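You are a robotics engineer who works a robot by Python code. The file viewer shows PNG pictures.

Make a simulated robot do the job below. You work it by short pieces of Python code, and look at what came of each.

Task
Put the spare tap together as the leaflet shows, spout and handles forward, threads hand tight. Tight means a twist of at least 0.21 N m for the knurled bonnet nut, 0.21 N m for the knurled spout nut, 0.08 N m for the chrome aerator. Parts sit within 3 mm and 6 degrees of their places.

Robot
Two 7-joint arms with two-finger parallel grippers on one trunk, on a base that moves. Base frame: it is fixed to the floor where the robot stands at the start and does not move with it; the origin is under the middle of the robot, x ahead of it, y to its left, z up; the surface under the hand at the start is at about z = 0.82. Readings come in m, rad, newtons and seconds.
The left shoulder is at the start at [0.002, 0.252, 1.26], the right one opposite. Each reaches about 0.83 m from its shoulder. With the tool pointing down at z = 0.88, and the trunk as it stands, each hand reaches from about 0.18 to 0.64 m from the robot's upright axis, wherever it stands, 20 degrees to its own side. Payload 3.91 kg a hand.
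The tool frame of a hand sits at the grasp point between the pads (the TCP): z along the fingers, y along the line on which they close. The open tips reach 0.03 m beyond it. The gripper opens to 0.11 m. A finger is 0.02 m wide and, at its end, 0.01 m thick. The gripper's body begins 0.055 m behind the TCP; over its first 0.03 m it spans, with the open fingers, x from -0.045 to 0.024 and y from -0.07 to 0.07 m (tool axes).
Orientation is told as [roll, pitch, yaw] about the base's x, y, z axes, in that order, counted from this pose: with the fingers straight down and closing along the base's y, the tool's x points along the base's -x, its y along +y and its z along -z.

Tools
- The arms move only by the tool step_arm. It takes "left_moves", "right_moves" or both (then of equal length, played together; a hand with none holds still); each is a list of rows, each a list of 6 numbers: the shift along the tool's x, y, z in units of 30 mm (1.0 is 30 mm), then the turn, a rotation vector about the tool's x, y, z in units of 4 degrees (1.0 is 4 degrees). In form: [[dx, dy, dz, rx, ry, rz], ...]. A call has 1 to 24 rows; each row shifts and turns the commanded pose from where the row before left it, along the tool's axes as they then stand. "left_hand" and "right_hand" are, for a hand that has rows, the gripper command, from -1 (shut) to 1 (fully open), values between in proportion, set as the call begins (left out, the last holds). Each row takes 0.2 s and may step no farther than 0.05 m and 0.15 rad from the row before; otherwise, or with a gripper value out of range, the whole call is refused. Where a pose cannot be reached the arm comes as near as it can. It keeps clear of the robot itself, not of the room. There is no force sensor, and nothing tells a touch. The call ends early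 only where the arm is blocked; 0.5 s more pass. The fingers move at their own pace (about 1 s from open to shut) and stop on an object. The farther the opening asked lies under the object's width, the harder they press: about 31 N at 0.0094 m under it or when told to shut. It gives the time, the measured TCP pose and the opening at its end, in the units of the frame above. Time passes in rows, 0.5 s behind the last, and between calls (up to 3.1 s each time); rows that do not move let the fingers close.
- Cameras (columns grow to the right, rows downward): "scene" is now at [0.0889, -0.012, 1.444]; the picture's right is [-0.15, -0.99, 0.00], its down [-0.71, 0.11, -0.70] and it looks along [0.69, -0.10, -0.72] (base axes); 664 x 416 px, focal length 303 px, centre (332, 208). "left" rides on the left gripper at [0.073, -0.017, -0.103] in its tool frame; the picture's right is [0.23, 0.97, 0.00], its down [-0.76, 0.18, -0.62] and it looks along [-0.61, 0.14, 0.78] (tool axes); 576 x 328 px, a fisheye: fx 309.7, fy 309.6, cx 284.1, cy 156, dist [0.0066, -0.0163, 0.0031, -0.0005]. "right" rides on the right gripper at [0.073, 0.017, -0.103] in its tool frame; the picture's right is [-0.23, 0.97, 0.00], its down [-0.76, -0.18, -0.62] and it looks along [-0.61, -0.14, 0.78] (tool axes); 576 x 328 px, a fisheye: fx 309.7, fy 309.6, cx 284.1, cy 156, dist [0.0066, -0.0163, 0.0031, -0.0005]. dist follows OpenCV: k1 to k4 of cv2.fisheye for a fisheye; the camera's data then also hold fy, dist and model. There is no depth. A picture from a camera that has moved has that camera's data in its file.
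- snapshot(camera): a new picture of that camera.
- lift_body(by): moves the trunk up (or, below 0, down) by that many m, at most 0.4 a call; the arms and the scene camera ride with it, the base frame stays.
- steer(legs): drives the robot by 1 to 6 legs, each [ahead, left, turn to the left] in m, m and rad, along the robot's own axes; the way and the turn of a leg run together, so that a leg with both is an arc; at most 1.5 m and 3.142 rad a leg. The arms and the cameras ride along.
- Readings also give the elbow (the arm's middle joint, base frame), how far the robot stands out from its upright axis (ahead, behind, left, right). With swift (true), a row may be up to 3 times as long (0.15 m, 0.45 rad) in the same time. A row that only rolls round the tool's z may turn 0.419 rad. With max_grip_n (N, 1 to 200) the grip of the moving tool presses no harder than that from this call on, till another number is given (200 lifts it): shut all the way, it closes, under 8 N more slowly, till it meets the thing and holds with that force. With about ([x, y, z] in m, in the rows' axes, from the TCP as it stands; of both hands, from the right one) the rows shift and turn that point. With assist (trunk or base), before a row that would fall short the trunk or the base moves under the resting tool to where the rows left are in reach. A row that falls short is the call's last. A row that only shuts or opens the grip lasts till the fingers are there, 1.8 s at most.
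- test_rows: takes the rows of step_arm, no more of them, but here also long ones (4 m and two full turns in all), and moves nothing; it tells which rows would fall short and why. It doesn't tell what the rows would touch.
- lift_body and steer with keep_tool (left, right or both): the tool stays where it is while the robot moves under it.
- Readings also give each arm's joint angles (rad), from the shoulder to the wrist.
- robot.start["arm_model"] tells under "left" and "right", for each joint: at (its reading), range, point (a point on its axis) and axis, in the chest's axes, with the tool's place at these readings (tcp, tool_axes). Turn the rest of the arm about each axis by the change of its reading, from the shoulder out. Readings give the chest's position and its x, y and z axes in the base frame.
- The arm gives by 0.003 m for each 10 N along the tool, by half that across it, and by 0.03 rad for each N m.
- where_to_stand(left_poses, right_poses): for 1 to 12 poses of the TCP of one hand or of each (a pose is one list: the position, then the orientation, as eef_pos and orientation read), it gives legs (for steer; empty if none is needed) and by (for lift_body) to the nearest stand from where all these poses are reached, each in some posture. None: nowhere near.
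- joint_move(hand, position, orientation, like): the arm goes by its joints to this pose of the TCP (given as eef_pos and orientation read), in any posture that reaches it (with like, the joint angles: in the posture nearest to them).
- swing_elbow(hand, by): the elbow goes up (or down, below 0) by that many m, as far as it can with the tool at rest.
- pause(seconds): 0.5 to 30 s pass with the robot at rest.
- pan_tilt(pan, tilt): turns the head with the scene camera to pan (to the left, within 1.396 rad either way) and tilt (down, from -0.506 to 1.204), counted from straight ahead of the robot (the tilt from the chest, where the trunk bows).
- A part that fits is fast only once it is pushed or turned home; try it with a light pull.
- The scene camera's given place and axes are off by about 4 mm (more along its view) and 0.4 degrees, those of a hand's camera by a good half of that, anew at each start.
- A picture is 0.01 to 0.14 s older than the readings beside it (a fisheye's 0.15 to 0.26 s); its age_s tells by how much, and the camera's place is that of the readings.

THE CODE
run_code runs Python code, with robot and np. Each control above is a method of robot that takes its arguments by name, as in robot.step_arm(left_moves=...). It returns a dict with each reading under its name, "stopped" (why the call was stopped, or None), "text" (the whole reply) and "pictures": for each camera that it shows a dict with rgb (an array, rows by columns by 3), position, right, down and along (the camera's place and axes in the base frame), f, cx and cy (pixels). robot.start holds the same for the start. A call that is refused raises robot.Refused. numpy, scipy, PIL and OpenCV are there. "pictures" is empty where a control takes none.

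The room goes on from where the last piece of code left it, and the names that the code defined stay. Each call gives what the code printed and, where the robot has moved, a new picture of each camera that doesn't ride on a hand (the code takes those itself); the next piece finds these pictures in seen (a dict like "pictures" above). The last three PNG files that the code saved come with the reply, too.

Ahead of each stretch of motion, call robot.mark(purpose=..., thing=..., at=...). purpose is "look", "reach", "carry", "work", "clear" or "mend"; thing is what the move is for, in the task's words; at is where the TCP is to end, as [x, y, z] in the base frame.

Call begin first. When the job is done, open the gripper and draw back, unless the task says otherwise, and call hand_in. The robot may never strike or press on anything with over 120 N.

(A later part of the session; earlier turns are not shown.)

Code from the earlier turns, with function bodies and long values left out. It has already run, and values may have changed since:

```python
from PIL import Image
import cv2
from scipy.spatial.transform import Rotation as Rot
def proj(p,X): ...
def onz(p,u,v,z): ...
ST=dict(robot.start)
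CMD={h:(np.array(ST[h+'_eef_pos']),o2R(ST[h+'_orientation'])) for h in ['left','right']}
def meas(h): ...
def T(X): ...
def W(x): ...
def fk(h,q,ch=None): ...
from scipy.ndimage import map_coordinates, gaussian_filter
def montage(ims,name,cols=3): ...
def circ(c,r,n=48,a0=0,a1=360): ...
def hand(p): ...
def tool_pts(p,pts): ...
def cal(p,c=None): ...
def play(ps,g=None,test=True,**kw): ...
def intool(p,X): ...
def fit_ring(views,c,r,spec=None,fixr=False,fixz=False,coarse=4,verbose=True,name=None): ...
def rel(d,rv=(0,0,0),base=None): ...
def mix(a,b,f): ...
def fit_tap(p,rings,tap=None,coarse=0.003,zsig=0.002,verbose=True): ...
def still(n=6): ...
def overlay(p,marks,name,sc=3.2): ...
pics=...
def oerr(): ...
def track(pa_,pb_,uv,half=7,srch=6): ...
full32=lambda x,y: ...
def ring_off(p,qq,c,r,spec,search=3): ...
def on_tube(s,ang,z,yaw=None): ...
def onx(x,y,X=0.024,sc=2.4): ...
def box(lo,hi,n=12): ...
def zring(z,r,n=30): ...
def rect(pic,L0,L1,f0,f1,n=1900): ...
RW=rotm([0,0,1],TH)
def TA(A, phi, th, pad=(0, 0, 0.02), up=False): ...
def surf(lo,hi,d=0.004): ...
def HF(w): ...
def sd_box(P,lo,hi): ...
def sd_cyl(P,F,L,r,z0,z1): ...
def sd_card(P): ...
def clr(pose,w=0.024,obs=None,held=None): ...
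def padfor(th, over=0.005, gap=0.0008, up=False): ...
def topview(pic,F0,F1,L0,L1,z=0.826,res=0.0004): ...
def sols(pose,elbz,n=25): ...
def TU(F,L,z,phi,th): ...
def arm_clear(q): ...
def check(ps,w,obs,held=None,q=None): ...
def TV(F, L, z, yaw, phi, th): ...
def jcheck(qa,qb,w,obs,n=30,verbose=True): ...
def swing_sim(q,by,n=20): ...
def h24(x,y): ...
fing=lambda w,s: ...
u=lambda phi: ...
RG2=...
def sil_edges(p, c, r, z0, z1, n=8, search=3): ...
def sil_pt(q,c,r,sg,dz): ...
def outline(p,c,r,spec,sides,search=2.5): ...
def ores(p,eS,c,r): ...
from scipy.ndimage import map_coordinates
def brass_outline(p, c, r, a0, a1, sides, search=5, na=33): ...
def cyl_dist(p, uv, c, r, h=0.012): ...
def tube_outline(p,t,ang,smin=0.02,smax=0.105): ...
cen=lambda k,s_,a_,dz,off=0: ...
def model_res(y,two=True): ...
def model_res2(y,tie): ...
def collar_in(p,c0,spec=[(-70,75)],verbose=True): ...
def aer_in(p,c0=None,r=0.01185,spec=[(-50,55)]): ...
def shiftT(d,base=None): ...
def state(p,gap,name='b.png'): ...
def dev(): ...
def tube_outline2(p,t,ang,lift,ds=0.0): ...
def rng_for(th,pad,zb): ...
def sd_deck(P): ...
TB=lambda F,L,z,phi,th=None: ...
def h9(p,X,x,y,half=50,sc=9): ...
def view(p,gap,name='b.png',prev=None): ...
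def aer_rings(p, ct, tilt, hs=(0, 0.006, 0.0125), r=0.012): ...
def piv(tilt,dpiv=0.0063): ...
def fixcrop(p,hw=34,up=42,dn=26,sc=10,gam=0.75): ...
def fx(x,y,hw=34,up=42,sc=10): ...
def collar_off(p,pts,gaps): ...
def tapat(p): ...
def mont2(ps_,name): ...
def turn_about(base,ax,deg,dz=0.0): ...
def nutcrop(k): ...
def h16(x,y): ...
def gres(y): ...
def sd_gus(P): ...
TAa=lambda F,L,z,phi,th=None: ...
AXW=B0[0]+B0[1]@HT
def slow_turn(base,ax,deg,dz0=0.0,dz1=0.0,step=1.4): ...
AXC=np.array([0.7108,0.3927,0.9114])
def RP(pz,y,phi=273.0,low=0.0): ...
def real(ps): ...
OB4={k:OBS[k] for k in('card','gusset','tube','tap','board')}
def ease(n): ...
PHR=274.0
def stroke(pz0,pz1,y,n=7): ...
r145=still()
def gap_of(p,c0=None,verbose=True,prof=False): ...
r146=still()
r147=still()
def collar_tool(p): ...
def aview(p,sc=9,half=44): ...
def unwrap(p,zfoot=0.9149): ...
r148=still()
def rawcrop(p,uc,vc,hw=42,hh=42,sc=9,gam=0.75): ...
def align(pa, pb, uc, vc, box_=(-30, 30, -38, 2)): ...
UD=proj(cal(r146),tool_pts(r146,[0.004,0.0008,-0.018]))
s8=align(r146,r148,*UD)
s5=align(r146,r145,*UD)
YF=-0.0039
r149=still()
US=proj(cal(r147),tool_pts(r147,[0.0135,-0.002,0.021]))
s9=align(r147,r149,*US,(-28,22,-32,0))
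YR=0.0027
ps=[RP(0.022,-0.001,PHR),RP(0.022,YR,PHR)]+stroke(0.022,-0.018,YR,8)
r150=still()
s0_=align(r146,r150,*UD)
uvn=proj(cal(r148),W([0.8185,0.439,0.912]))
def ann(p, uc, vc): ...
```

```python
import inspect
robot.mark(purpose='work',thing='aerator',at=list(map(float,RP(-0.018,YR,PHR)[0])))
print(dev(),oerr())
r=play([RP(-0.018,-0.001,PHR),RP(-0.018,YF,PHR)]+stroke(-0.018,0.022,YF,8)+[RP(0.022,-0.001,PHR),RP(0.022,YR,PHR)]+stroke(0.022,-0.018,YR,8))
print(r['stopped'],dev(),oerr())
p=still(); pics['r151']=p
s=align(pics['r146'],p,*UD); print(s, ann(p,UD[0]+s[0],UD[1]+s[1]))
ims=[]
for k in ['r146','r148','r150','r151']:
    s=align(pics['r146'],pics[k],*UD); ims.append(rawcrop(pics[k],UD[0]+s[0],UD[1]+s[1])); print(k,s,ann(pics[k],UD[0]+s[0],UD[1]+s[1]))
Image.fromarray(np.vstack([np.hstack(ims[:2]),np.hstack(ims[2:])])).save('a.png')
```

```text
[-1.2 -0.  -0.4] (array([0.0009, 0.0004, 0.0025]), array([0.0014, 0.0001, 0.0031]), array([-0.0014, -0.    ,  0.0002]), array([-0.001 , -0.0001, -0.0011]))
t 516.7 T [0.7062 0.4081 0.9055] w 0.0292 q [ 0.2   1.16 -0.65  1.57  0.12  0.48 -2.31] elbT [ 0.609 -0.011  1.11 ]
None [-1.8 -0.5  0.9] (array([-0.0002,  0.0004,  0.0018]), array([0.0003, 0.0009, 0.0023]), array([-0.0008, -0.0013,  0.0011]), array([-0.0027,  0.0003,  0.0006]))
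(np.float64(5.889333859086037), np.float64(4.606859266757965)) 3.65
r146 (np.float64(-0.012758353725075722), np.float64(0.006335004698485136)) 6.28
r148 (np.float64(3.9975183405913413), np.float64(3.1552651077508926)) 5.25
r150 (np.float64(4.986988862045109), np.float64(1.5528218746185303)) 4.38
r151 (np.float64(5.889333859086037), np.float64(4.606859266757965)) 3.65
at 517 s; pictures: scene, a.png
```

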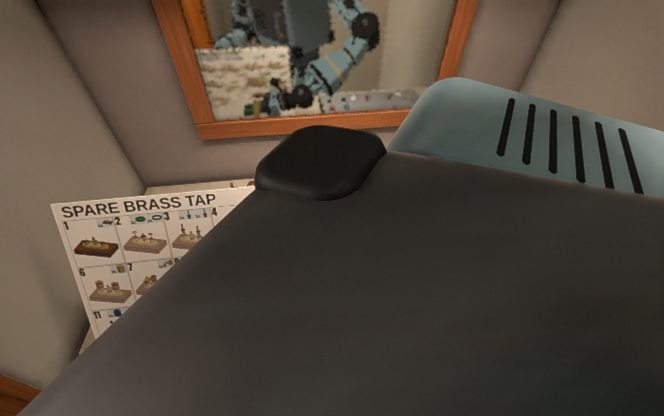

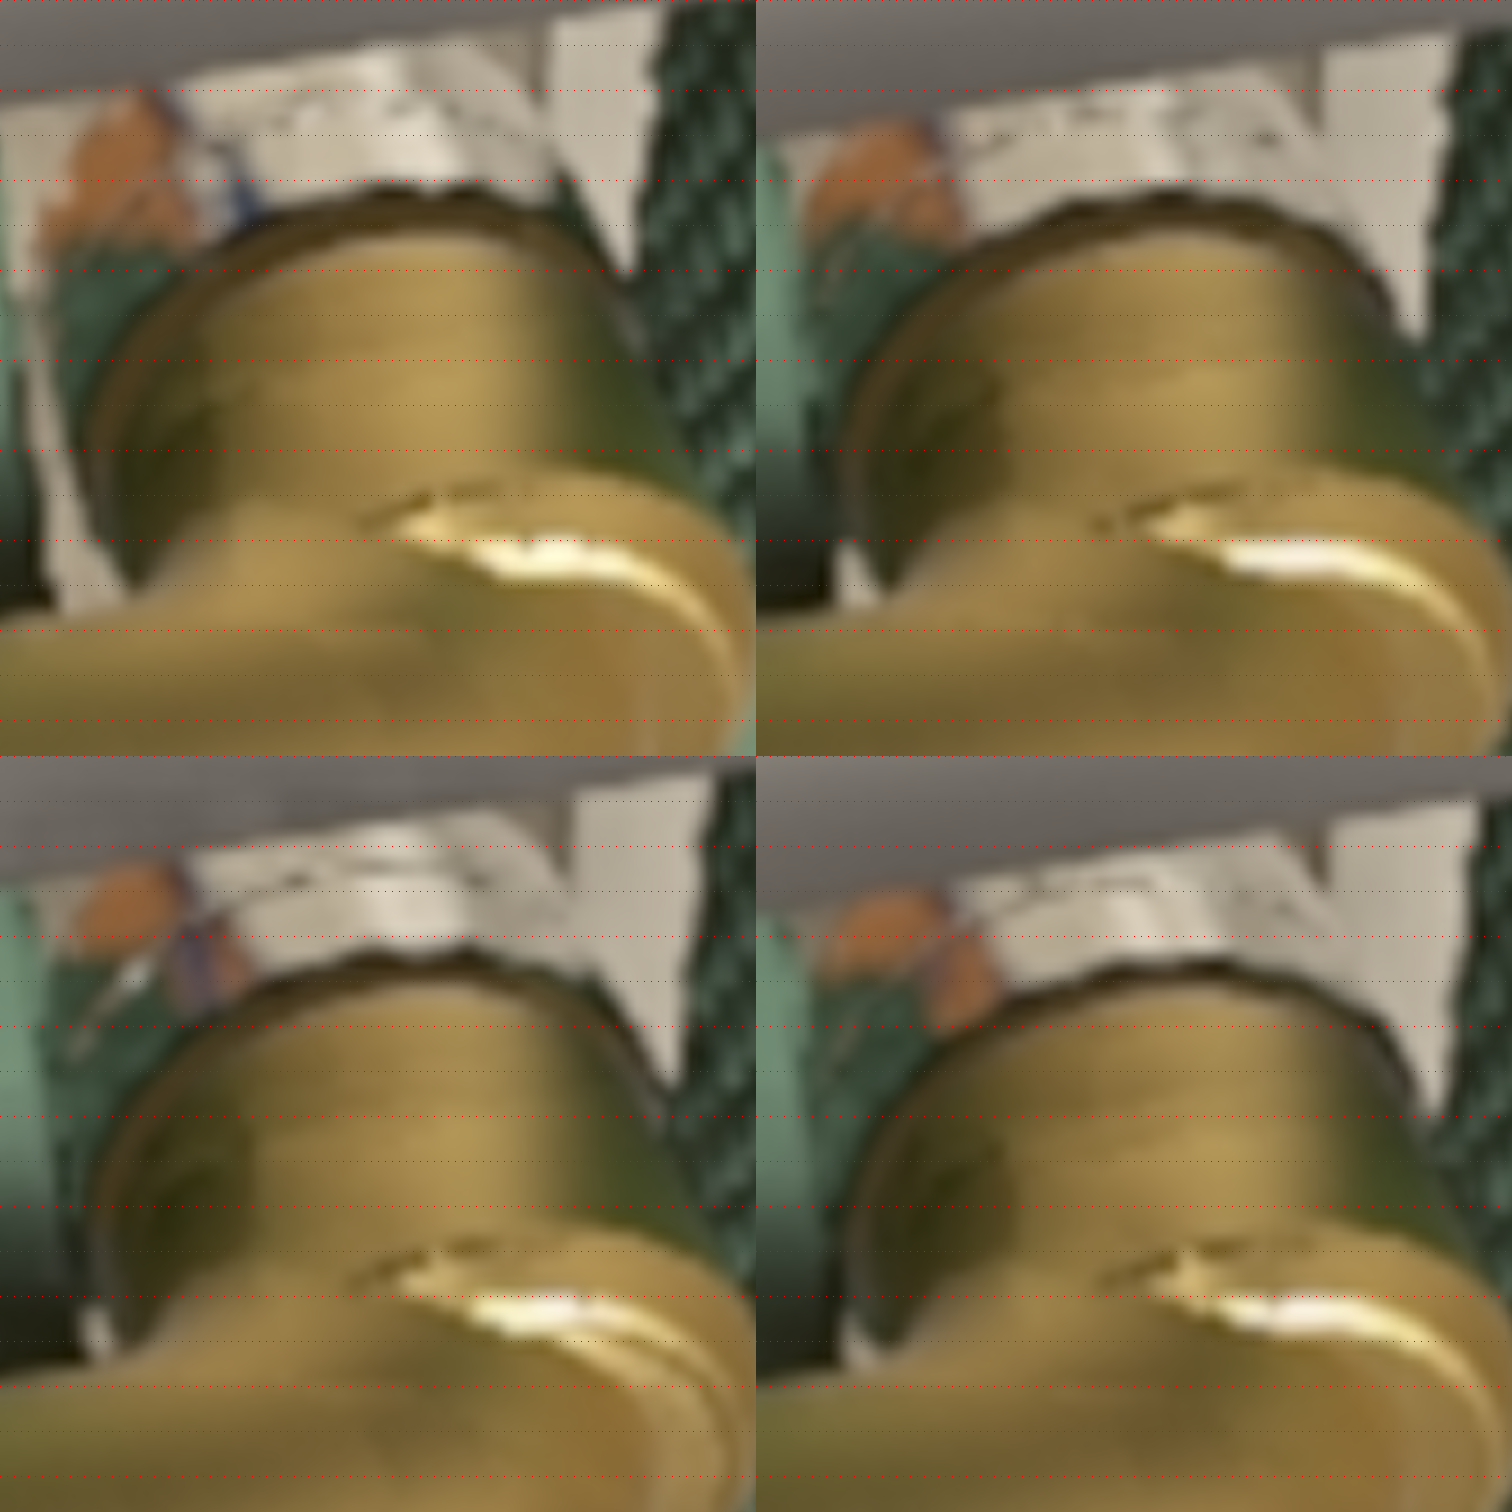

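```python
r=play([RP(-0.018,-0.001,PHR),RP(-0.018,YF,PHR)]+stroke(-0.018,0.022,YF,8)+[RP(0.022,-0.001,PHR),RP(0.022,YR,PHR)]+stroke(0.022,-0.018,YR,8))
print(r['stopped'],dev(),oerr())
p=still(); pics['r152']=p
ims=[]
for k in ['r148','r150','r151','r152']:
    s=align(pics['r146'],pics[k],*UD); ims.append(rawcrop(pics[k],UD[0]+s[0],UD[1]+s[1])); print(k,s,ann(pics[k],UD[0]+s[0],UD[1]+s[1]))
Image.fromarray(np.vstack([np.hstack(ims[:2]),np.hstack(ims[2:])])).save('a.png')
Image.fromarray(np.clip(p['rgbf'],0,255).astype(np.uint8)[::-1,::-1]).resize((1152,656),Image.BICUBIC).save('b.png')
```

```text
t 521.4 T [0.7064 0.4082 0.9053] w 0.0286 q [ 0.19  1.15 -0.64  1.57  0.1   0.48 -2.3 ] elbT [ 0.606 -0.015  1.106]
None [-1.3 -0.6  0.4] (array([ 0.0017, -0.0016,  0.0014]), array([0.0001, 0.0002, 0.0004]), array([-0.0005, -0.0011,  0.0009]), array([-0.0021, -0.0001, -0.0001]))
r148 (np.float64(3.9975183405913413), np.float64(3.1552651077508926)) 5.25
r150 (np.float64(4.986988862045109), np.float64(1.5528218746185303)) 4.38
r151 (np.float64(5.889333859086037), np.float64(4.606859266757965)) 3.65
r152 (np.float64(4.641225069761276), np.float64(5.121456913650036)) 3.2
at 522 s; pictures: scene, a.png, b.png
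```

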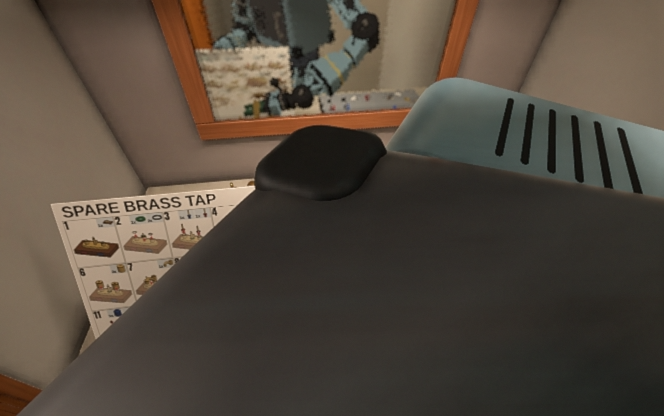

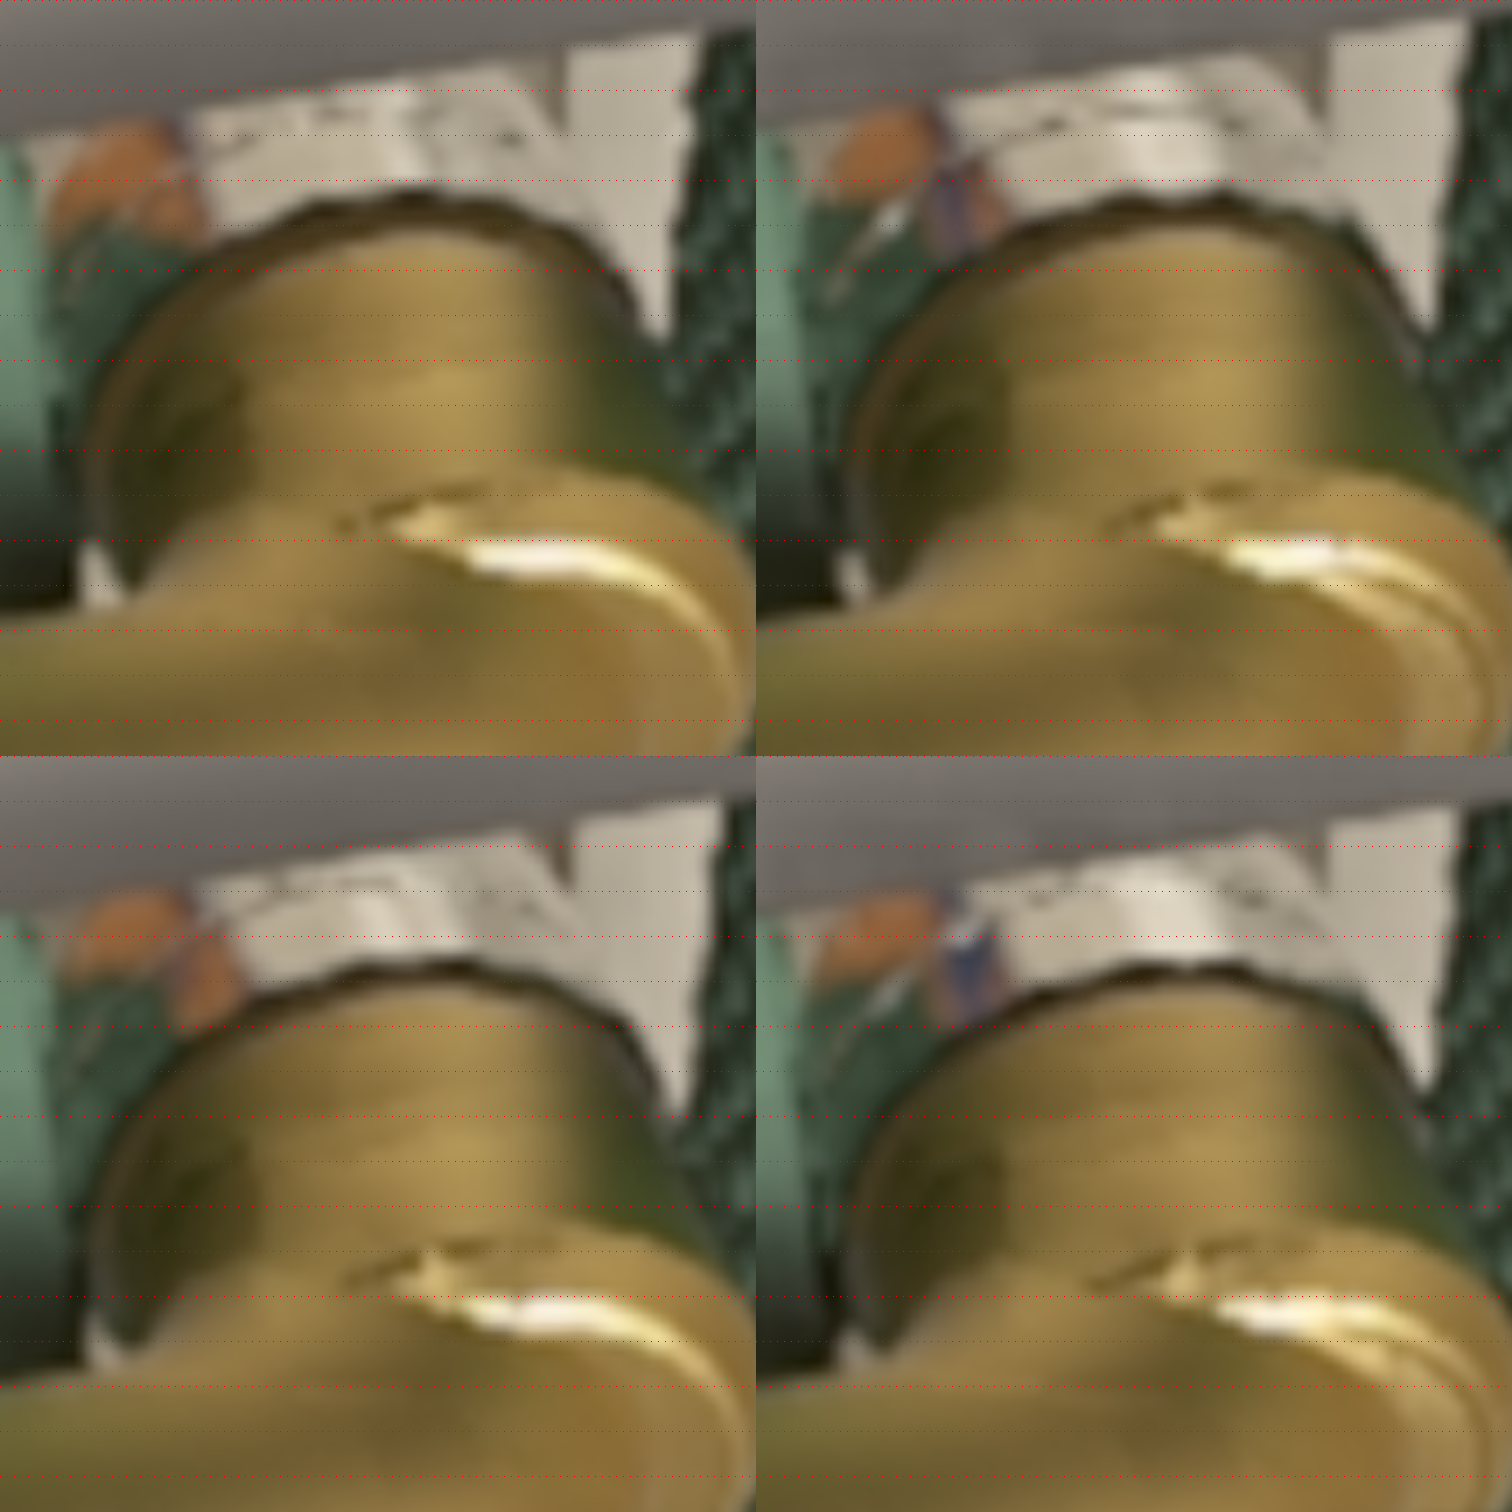

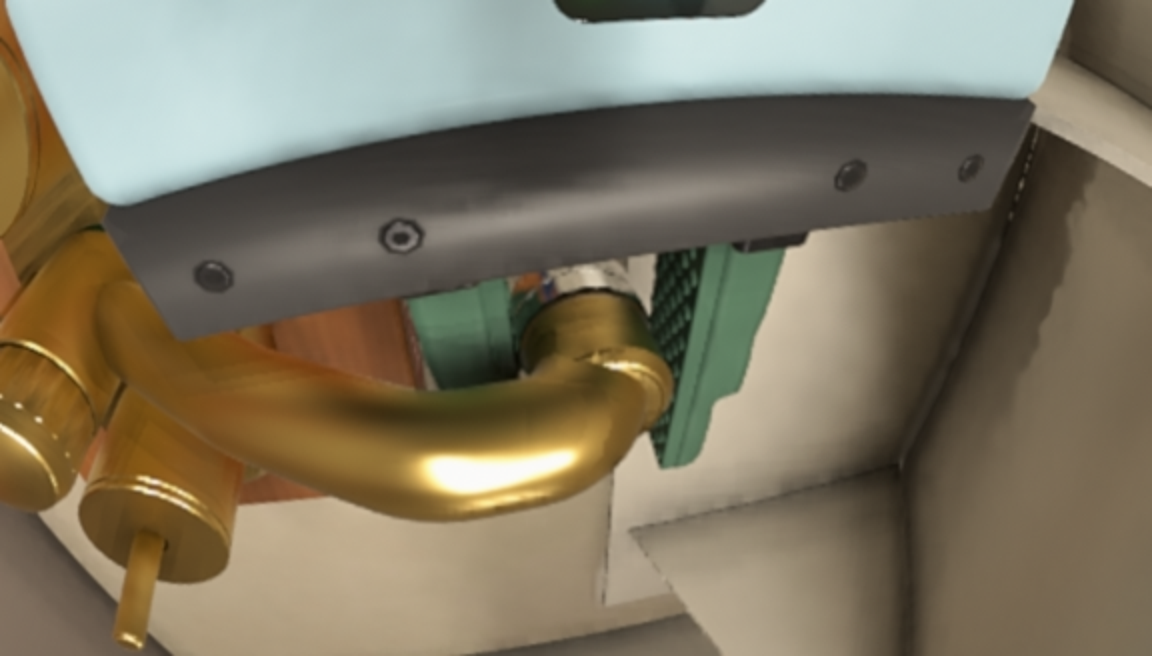

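```python
r=play([RP(-0.018,-0.001,PHR),RP(-0.018,YF,PHR)]+stroke(-0.018,0.0185,YF,8))
print(r['stopped'],dev(),oerr())
p=still(); pics['r153']=p
r=play(stroke(0.0185,0.022,YF,2))
print(r['stopped'],dev(),oerr())
p=still(); pics['r154']=p
ims=[]
for k in ['r147','r149','r153','r154']:
    s=align(pics['r147'],pics[k],*US); ims.append(rawcrop(pics[k],US[0]+s[0],US[1]+s[1]+10)); print(k,s)
Image.fromarray(np.vstack([np.hstack(ims[:2]),np.hstack(ims[2:])])).save('a.png')
```

```text
t 524.2 T [0.714  0.3718 0.9054] w 0.0289 q [ 0.08  1.22 -0.59  1.56  0.2   0.56 -2.38] elbT [ 0.611 -0.033  1.13 ]
None [-2.5 -0.6  0.5] (array([-0.0021, -0.0006,  0.0027]), array([-0.0009,  0.0001,  0.0039]), array([-0.0021, -0.0007,  0.001 ]), array([-0.003 , -0.0006,  0.    ]))
t 525.3 T [0.713  0.3673 0.9042] w 0.0288 q [ 0.06  1.23 -0.58  1.57  0.21  0.57 -2.39] elbT [ 0.605 -0.032  1.134]
None [-3.2 -1.2  0.4] (array([ 0.0007, -0.0006,  0.0014]), array([0.0009, 0.0001, 0.0001]), array([-0.0033, -0.0016, -0.0002]), array([-0.003 , -0.0007,  0.0011]))
r147 (np.float64(0.002682798309251666), np.float64(0.004923697095364332))
r149 (np.float64(-0.42245227098464966), np.float64(-0.3160534203052521))
Traceback (most recent call last):
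  File "code303", line 9, in <module>
    s=align(pics['r147'],pics[k],*US); ims.append(rawcrop(pics[k],US[0]+s[0],US[1]+s[1]+10)); print(k,s)
  File "code296", line 15, in align
    return i-10+f(*res[j,i-1:i+2]),j-10+f(*res[j-1:j+2,i])
                                        ~^^^^^^^^^^^^^^^^^
TypeError: align.<locals>.<lambda>() missing 1 required positional argument: 'c'
at 526 s; pictures: scene
```

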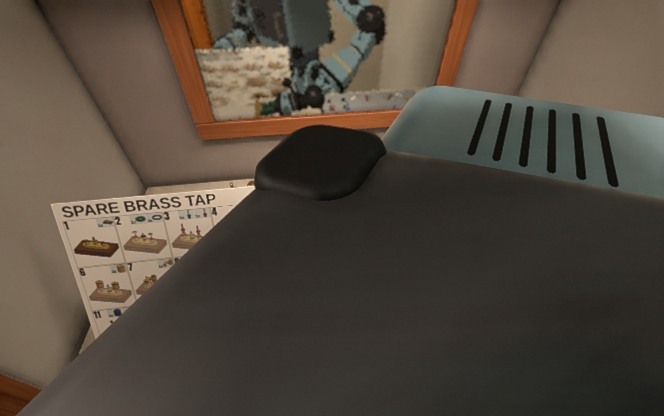

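```python
def align2(pa,pb,uc,vc,box_=(-30,30,-38,2),m=18):
    A=pa['rgbf'].astype(np.float32); B=pb['rgbf'].astype(np.float32); x0,x1,y0_,y1=int(uc)+box_[0],int(uc)+box_[1],int(vc)+box_[2],int(vc)+box_[3]
    res=cv2.matchTemplate(B[y0_-m:y1+m,x0-m:x1+m],A[y0_:y1,x0:x1],cv2.TM_CCOEFF_NORMED); j,i=np.unravel_index(res.argmax(),res.shape)
    f=lambda a,b,c:0.5*(a-c)/(a-2*b+c)
    return i-m+f(*res[j,i-1:i+2]),j-m+f(*res[j-1:j+2,i])
ims=[]
for k in ['r147','r149','r153','r154']:
    s=align2(pics['r147'],pics[k],*US); ims.append(rawcrop(pics[k],US[0]+s[0],US[1]+s[1]+15,hw=32,hh=32,sc=12)); print(k,s)
Image.fromarray(np.vstack([np.hstack(ims[:2]),np.hstack(ims[2:])])).save('a.png')
```

```text
r147 (np.float64(0.002682798309251666), np.float64(0.004923697095364332))
r149 (np.float64(-0.42245227098464966), np.float64(-0.3160534203052521))
r153 (np.float64(0.07567902654409409), np.float64(15.414577424526215))
r154 (np.float64(0.19081884622573853), np.float64(11.017362060025334))
at 526 s; pictures: a.png
```

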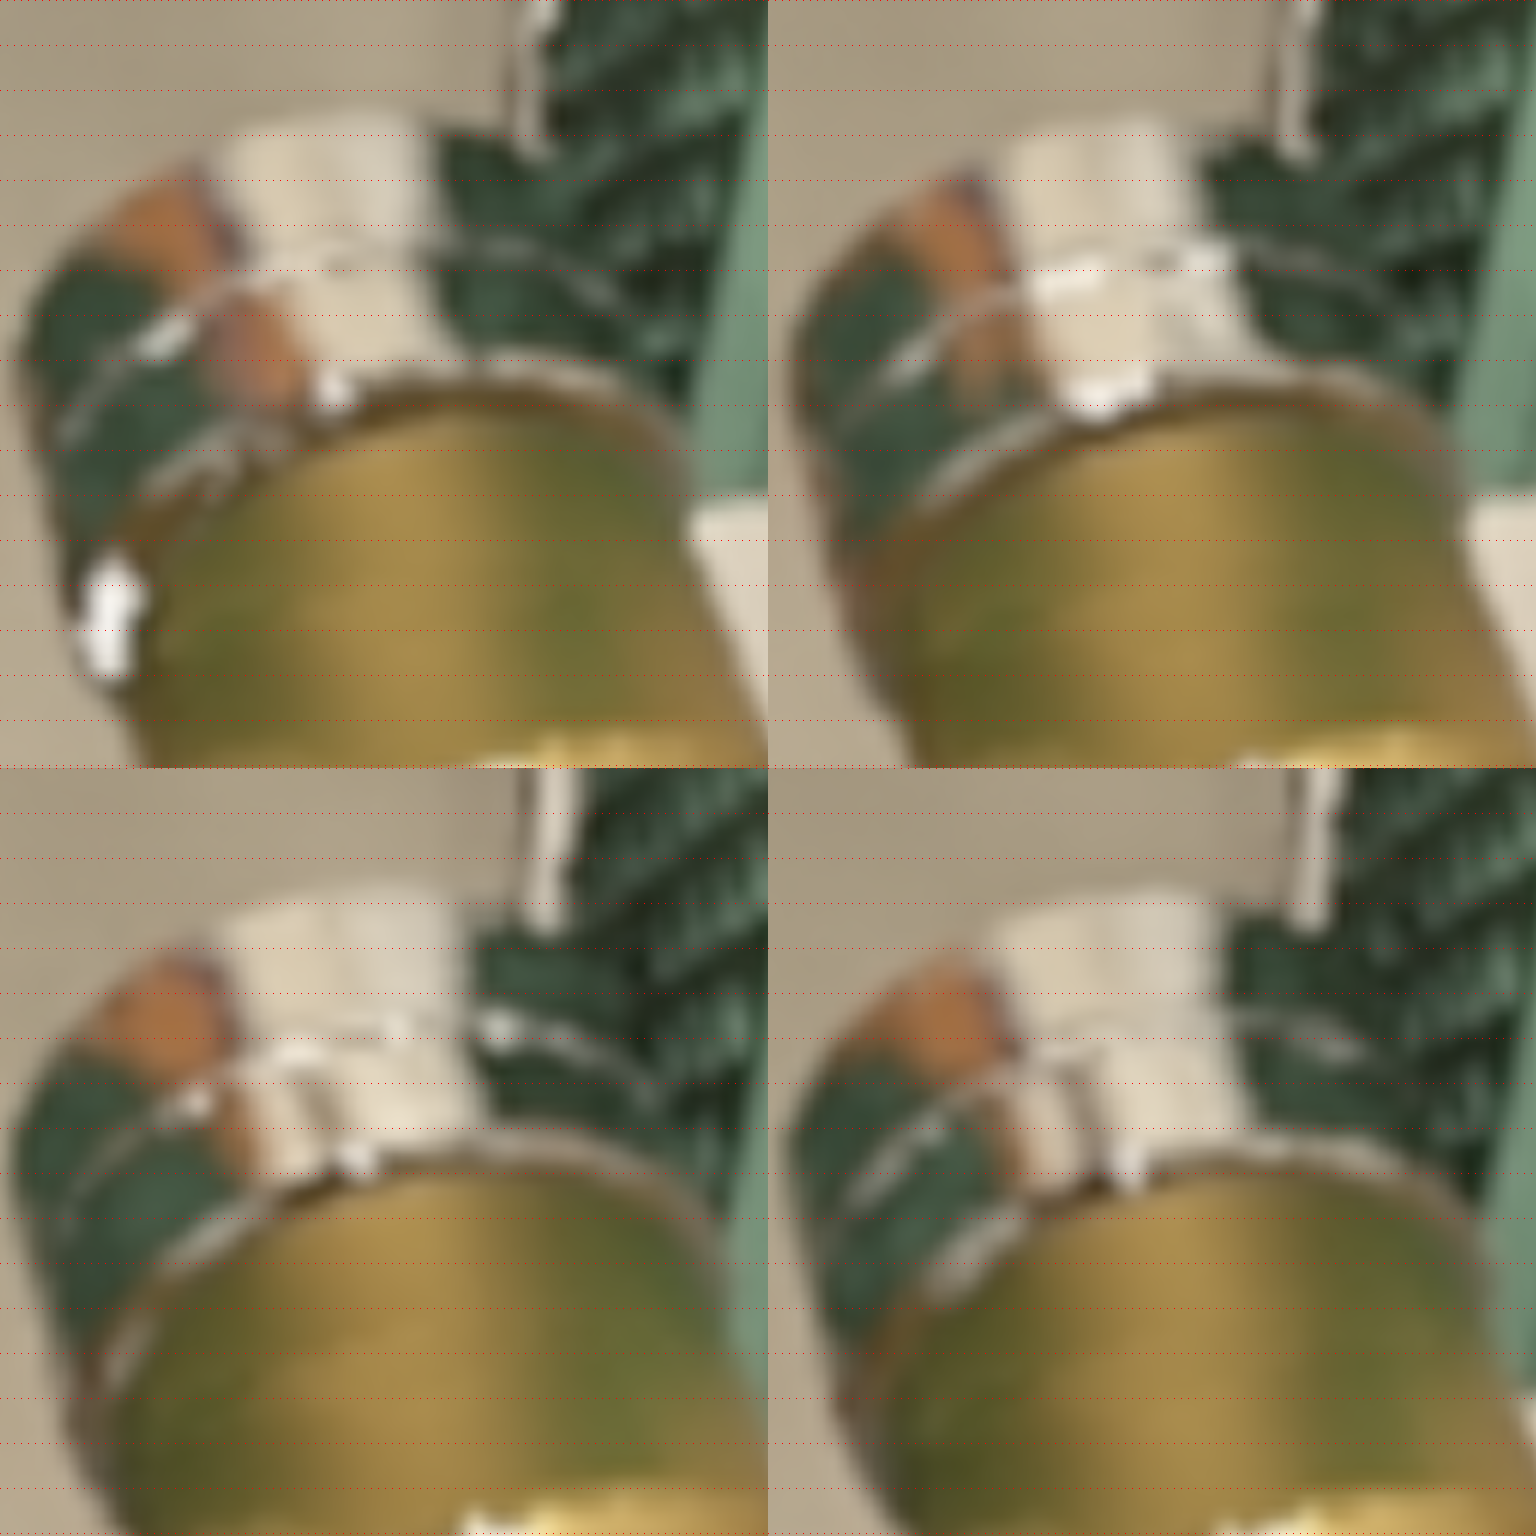

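```python
a=np.vstack([np.clip(pics[k]['rgbf'],0,255).astype(np.uint8)[::-1,::-1] for k in ['r149','r154']])
Image.fromarray(a).resize((1152,1312),Image.BICUBIC).save('a.png')
```

```text
at 526 s; pictures: a.png
```

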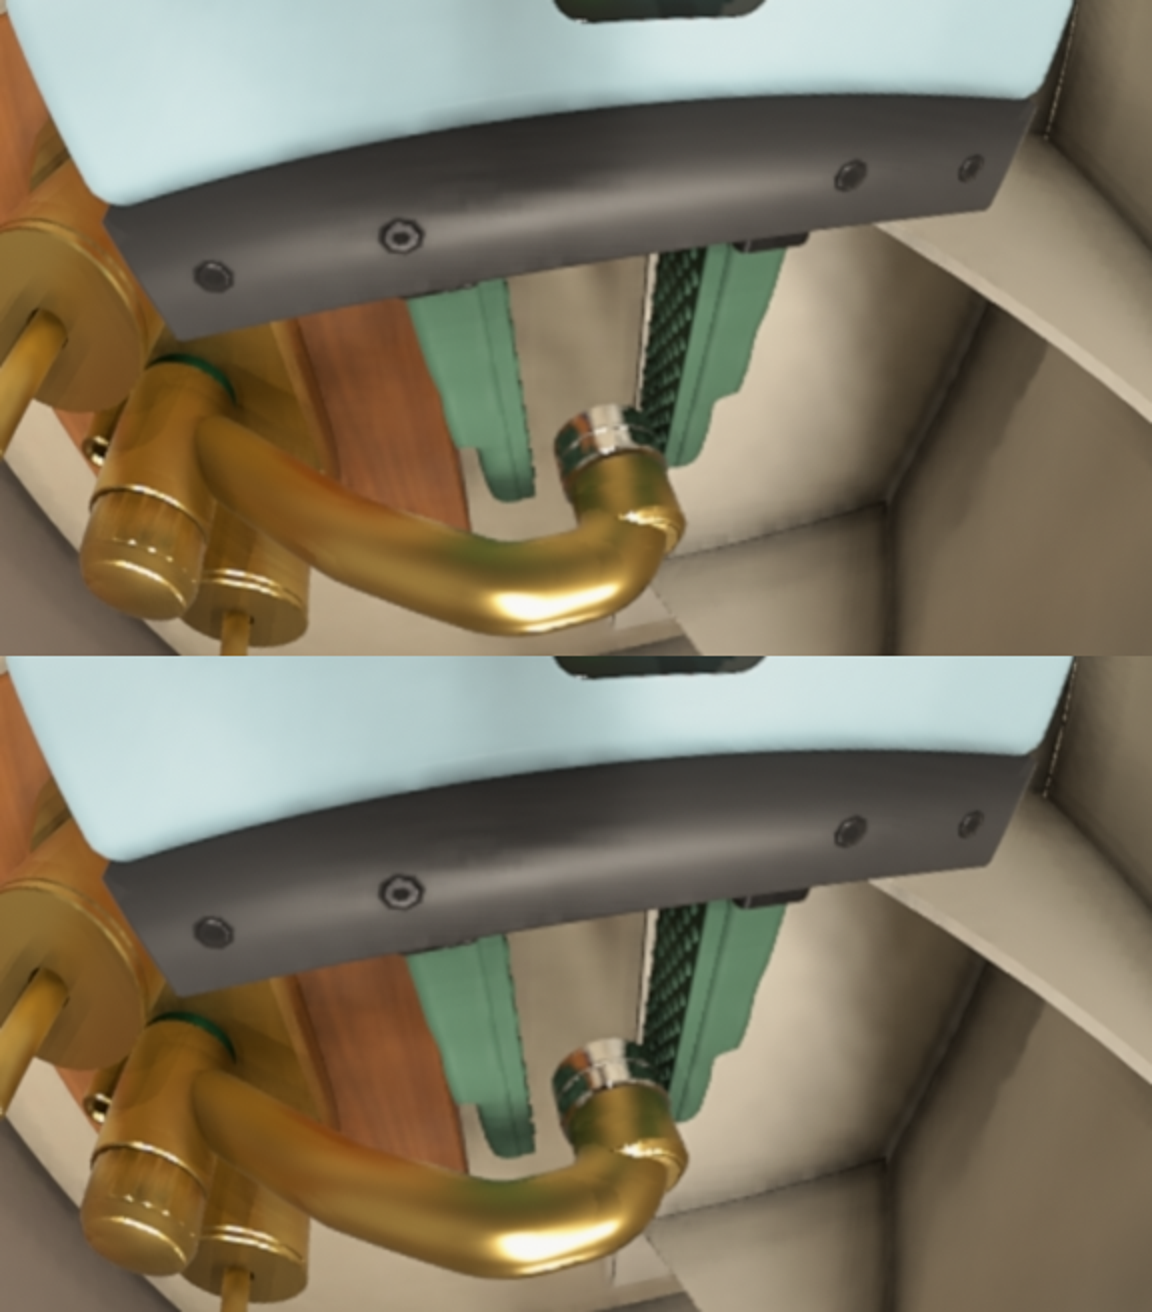

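```python
pa,pb=pics['r149'],pics['r154']
# motion of fixed parts between the two pictures
def shift_at(pa,pb,uc,vc,hw=14,m=16):
    return align2(pa,pb,uc,vc,(-hw,hw,-hw,hw),m)
for nm,(x,y) in dict(nut=(140,540),sleeve=(250,590),collar=(630,510)).items():
    u_,v_=575-x/2,327-y/2
    try: print(nm,shift_at(pa,pb,u_,v_,12,14))
    except Exception as e: print(nm,e)
sA=align2(pics['r147'],pa,*US); sB=align2(pics['r147'],pb,*US)
for z in (0.914,0.92):
  A=onz(cal(pa),US[0]+sA[0],US[1]+sA[1],z); B=onz(cal(pb),US[0]+sB[0],US[1]+sB[1],z)
  print(T(A),T(B),T(B)-T(A),intool(pa,A),intool(pb,B))
ta=fit_tap(pa,RG2,dict(c=W([0.8175,0.388,0.8948]),yaw=0.002),coarse=0.003,zsig=0.001)
tb=fit_tap(pb,RG2,dict(c=W([0.8175,0.388,0.8948]),yaw=0.002),coarse=0.003,zsig=0.001)
print(T(hand(pa)[0]),T(hand(pb)[0]))
for p_,t_,s_ in((pa,ta,sA),(pb,tb,sB)):
    X=onz(cal(p_),US[0]+s_[0],US[1]+s_[1],t_['c'][2]+0.914-0.8948+0.006); print(T(X)-T(t_['c']))
```

```text
nut (np.float64(1.3705747425556183), np.float64(0.12160909920930862))
sleeve (np.float64(0.3709143102169037), np.float64(-0.059210505336523056))
collar (np.float64(1.5046607851982117), np.float64(11.578214019536972))
[0.7114 0.3891 0.914 ] [0.7117 0.3832 0.914 ] [ 0.0003 -0.0059  0.    ] [ 0.0152 -0.0016  0.0178] [ 0.0127 -0.0017  0.0119]
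[0.7134 0.3814 0.92  ] [0.7137 0.376  0.92  ] [ 0.0002 -0.0053  0.    ] [ 0.0194 -0.0001  0.0088] [ 0.017  -0.0003  0.0035]
tap T [0.8189 0.3886 0.8941] yaw 0.06 rms [(0.37, 7), (0.62, 21), (0.56, 2), (0.51, 14), (0.27, 21)]
tap T [0.8193 0.3895 0.8949] yaw -0.12 rms [(0.39, 6), (0.6, 21), (nan, 0), (0.49, 13), (0.26, 19)]
[0.7145 0.3686 0.903 ] [0.7144 0.3689 0.9042]
[-0.1057 -0.0063  0.0252]
[-0.1057 -0.0135  0.0252]
at 526 s; pictures: none, as the robot has not moved
```

```python
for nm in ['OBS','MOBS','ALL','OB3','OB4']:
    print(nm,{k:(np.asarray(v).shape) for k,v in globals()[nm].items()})
```

```text
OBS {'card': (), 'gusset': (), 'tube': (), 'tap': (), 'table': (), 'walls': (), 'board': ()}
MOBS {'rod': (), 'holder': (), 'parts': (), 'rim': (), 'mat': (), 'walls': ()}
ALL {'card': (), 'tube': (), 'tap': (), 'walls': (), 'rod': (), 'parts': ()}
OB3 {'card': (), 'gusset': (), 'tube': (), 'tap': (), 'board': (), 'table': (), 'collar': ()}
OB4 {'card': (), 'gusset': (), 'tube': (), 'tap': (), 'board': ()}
at 526 s; pictures: none, as the robot has not moved
```

```python
AXC0=AXC.copy(); AXW0=AXW.copy(); print(T(AXW0))
AXC=np.array([0.7105,0.386,0.9114]); AXW=W(AXC)
for ph in (256,259,262,274,284,287,290):
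    print(ph,clr(RP(0.013,0,ph),0.032,OB4))
b0=RP(0.013,0,262)
ps1=[mix(CMD['right'],RP(0.016,0,274),1)]+[mix(RP(0.016,0,274),b0,f) for f in ease(4)]
ps2=slow_turn(b0,AXW,23)
out=check(ps1+ps2,0.032,OB4)
```

```text
[0.7107 0.3925 0.913 ]
256 {'card': 0.0432, 'gusset': 0.0102, 'tube': 0.0167, 'tap': 0.048, 'board': 0.0217}
259 {'card': 0.0477, 'gusset': 0.0147, 'tube': 0.0166, 'tap': 0.0437, 'board': 0.0214}
262 {'card': 0.0523, 'gusset': 0.0192, 'tube': 0.0164, 'tap': 0.0388, 'board': 0.0214}
274 {'card': 0.0722, 'gusset': 0.0369, 'tube': 0.0153, 'tap': 0.019, 'board': 0.0214}
284 {'card': 0.0854, 'gusset': 0.0451, 'tube': 0.0124, 'tap': 0.0035, 'board': 0.0214}
287 {'card': 0.0889, 'gusset': 0.046, 'tube': 0.0118, 'tap': 0.0014, 'board': 0.0214}
290 {'card': 0.0924, 'gusset': 0.0468, 'tube': 0.0112, 'tap': 0.0014, 'board': 0.0214}
end q [ 0.28  1.21 -0.76  1.41 -0.01  0.79 -2.21] elb [ 0.619 -0.011  1.128] min clear 0.122 at row 4 max j2 1.22 min margin [0.98 1.34 1.81 0.8  2.48 1.22 0.39] err 0.0
{'card': (0.0523, 4), 'gusset': (0.0192, 4), 'tube': (0.0122, 23), 'tap': (0.0022, 23), 'board': (0.0214, 0)}
arm: card 0.062 lowest 0.908 wall 0.26 max dq [0.09 0.05 0.1  0.05 0.07 0.09 0.08]
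at 526 s; pictures: none, as the robot has not moved
```

```python
b0=RP(0.013,0,258)
robot.mark(purpose='work',thing='aerator',at=list(map(float,b0[0])))
ps1=[RP(0.016,0,274)]+[mix(RP(0.016,0,274),b0,f) for f in ease(5)]+[b0]
r=play(ps1,g=0.033)
print(r['stopped'],dev(),oerr())
p=still(); pics['r155']=p
t_,R_=hand(p)
marks=[(circ(W([*AXC[:2],0.9145])+RW@np.array([-0.001,0,0]),0.012,36),(255,0,0)),(circ(W([*AXC[:2],0.901])+RW@np.array([-0.001,0,0]),0.012,36),(0,0,255))]
overlay(p,marks,'a.png')
print(intool(p,W([*AXC[:2],0.9114])))
```

```text
t 527.3 T [0.7047 0.3701 0.9054] w 0.0331 q [-0.25  1.04 -0.19  1.77  0.4   0.22 -2.67] elbT [ 0.559 -0.062  1.087]
None [-2.8 -1.5  1.1] (array([-0.0022,  0.0024,  0.    ]), array([0.    , 0.002 , 0.0009]), array([-0.0027, -0.0014,  0.001 ]), array([-0.0029, -0.0015,  0.0011]))
[0.0108 0.0019 0.0141]
at 528 s; pictures: scene, a.png
```

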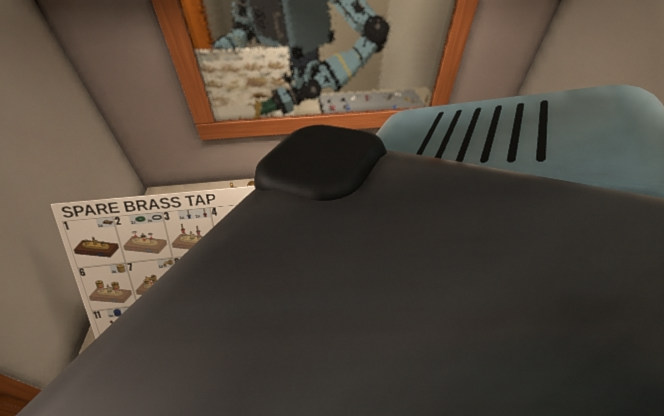

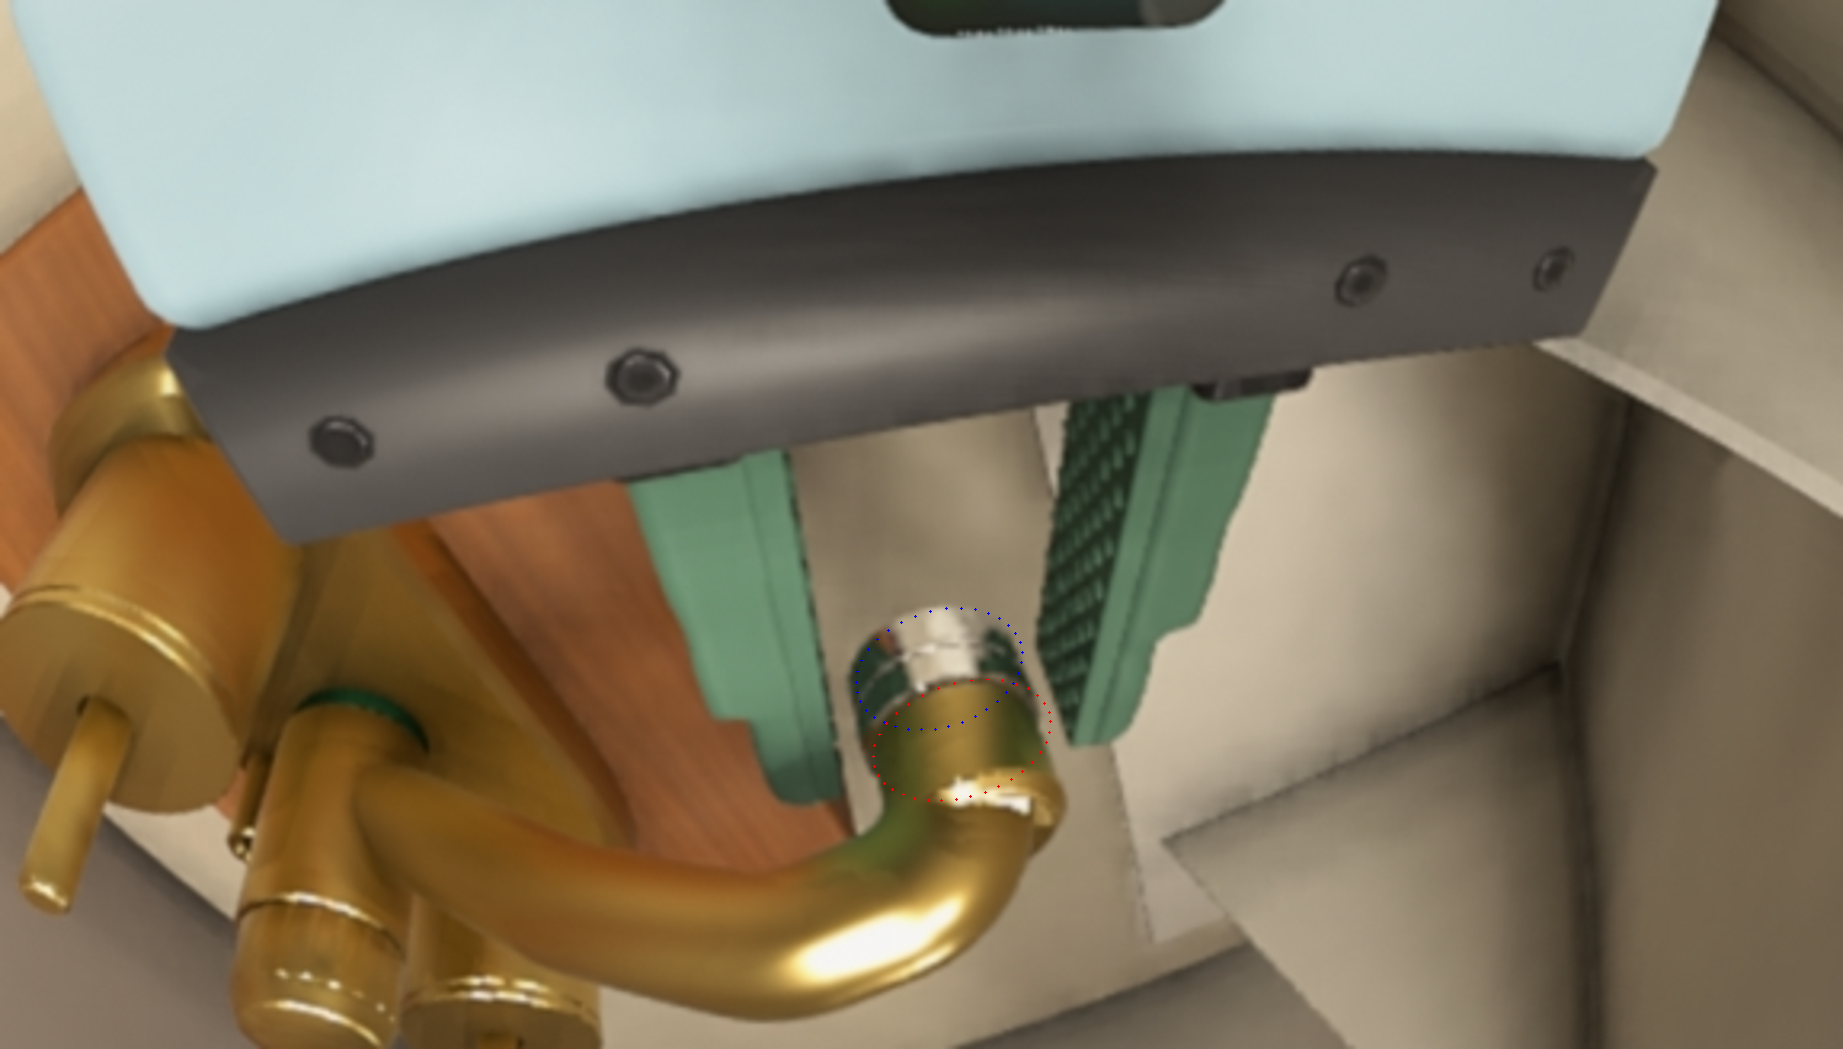

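```python
p=pics['r155']
c,r_=fit_ring([p],W([0.710,0.386,0.901]),0.012,[(-80,80)],fixr=True,fixz=True,coarse=2)
print(intool(p,c+[0,0,0.0104]))
c2,r2=fit_ring([p],W([0.710,0.386,0.901]),0.012,[(-80,80)],fixr=False,fixz=True,coarse=2)
print(intool(p,c2+[0,0,0.0104]))
marks=[(circ(c,0.012,36),(0,0,255)),(circ(c+[0,0,0.0135],0.012,36),(255,0,0))]
t_,R_=hand(p)
for sg in(1,-1):
    marks.append((np.array([t_+R_@[0.01,sg*0.01655,z] for z in np.arange(-0.02,0.031,0.002)]),(255,255,0)))
overlay(p,marks,'a.png')
a=np.array(Image.open('a.png'))[450:950,650:1250]; Image.fromarray(a).resize((1200,1000),Image.BICUBIC).save('a.png')
```

```text
ring T [0.7103 0.3853 0.901 ] r 0.012 rms [(0.3, 23)]
[0.0106 0.0019 0.0134]
ring T [0.7105 0.3848 0.901 ] r 0.01157 rms [(0.2, 23)]
[0.0105 0.0021 0.0129]
at 528 s; pictures: a.png
```

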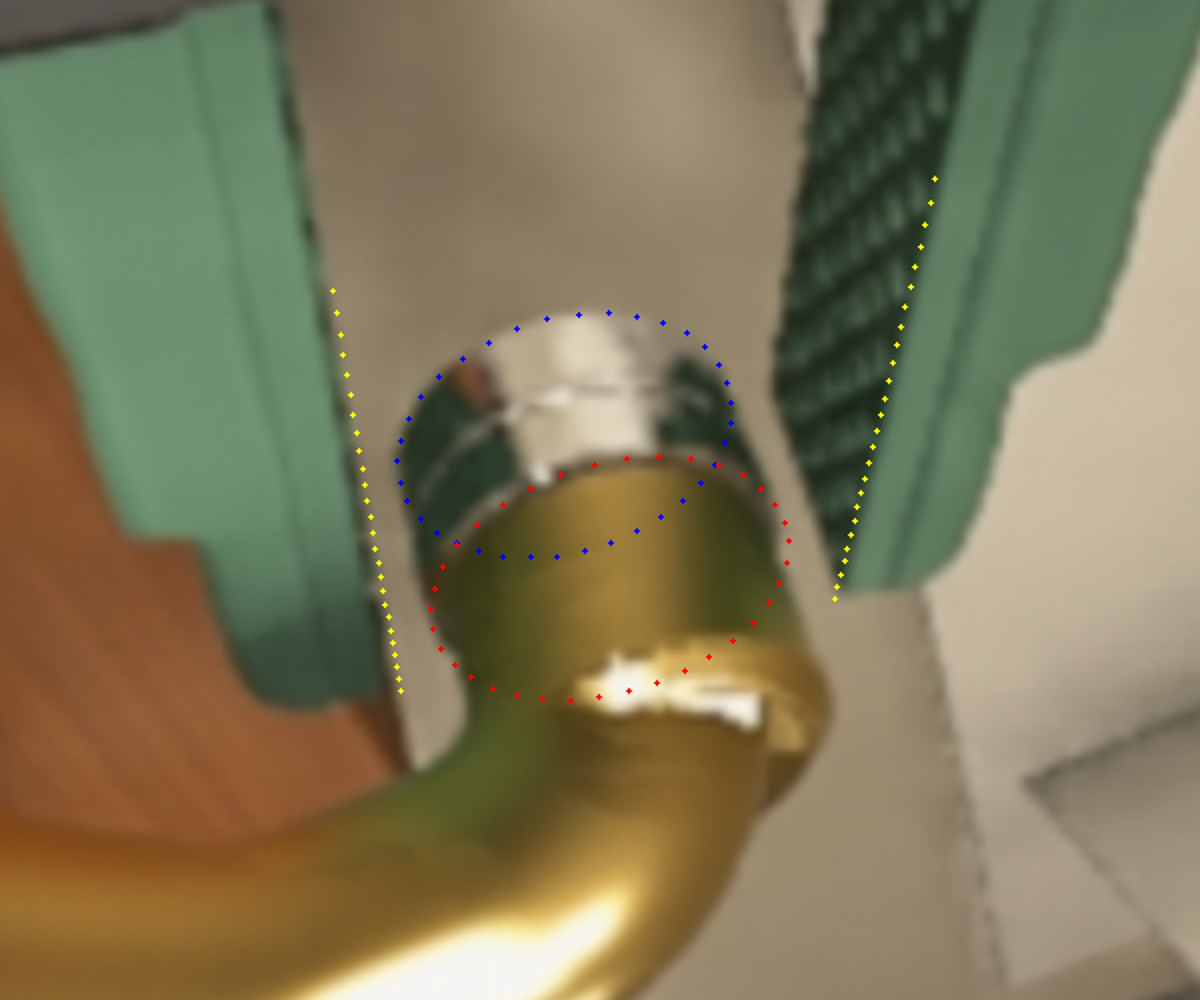

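```python
P0,R0=CMD['right']; AXW=P0+R0@np.array([0.0106,0.0017,0.0132]); print(T(AXW))
b1=rel([0,0.0017,0])
def vtw():
    R=CMD['right'][1]; e=[Rot.from_matrix(m@R.T).as_rotvec()[2] for m in (meas('right')[1],fk('right',ST['right_joint angles'])[1])]
    return np.round(-np.array(e)/0.03,2)
print('free',vtw(),dev())
r=play([b1]*4,g=0.0,test=False,max_grip_n=16); print(r['stopped'],'shut',vtw(),dev())
p=still(); pics['r156']=p; print(ST['right_width'],vtw())
r=play(slow_turn(b1,AXW,22)); print(r['stopped'],'turned',vtw(),dev(),oerr())
p=still(); pics['r157']=p; print(ST['right_width'],vtw())
a=np.vstack([np.clip(pics[k]['rgbf'],0,255).astype(np.uint8)[::-1,::-1][110:328,150:450] for k in ['r156','r157']])
Image.fromarray(a).resize((1200,1744),Image.BICUBIC).save('a.png')
```

```text
[0.7122 0.3859 0.9119]
free [54.39 -0.03] [-2.7 -1.3  0.8]
t 528.7 T [0.7068 0.3709 0.9048] w 0.0231 q [-0.24  1.04 -0.2   1.76  0.4   0.23 -2.66] elbT [ 0.558 -0.064  1.088]
None shut [54.39 -0.04] [-2.4 -0.3  0.5]
0.0232 [54.35 -0.04]
t 533.0 T [0.7118 0.37   0.9051] w 0.0229 q [ 0.17  1.22 -0.67  1.49  0.09  0.68 -2.28] elbT [ 0.616 -0.023  1.129]
None turned [54.61  0.08] [-3.2 -1.5  0.5] (array([-1.3153,  0.8544,  1.6368]), array([-0.0013, -0.0001,  0.0059]), array([-0.0031, -0.001 ,  0.0007]), array([-0.0033, -0.002 ,  0.0002]))
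0.023 [54.6   0.06]
at 534 s; pictures: scene, a.png
```

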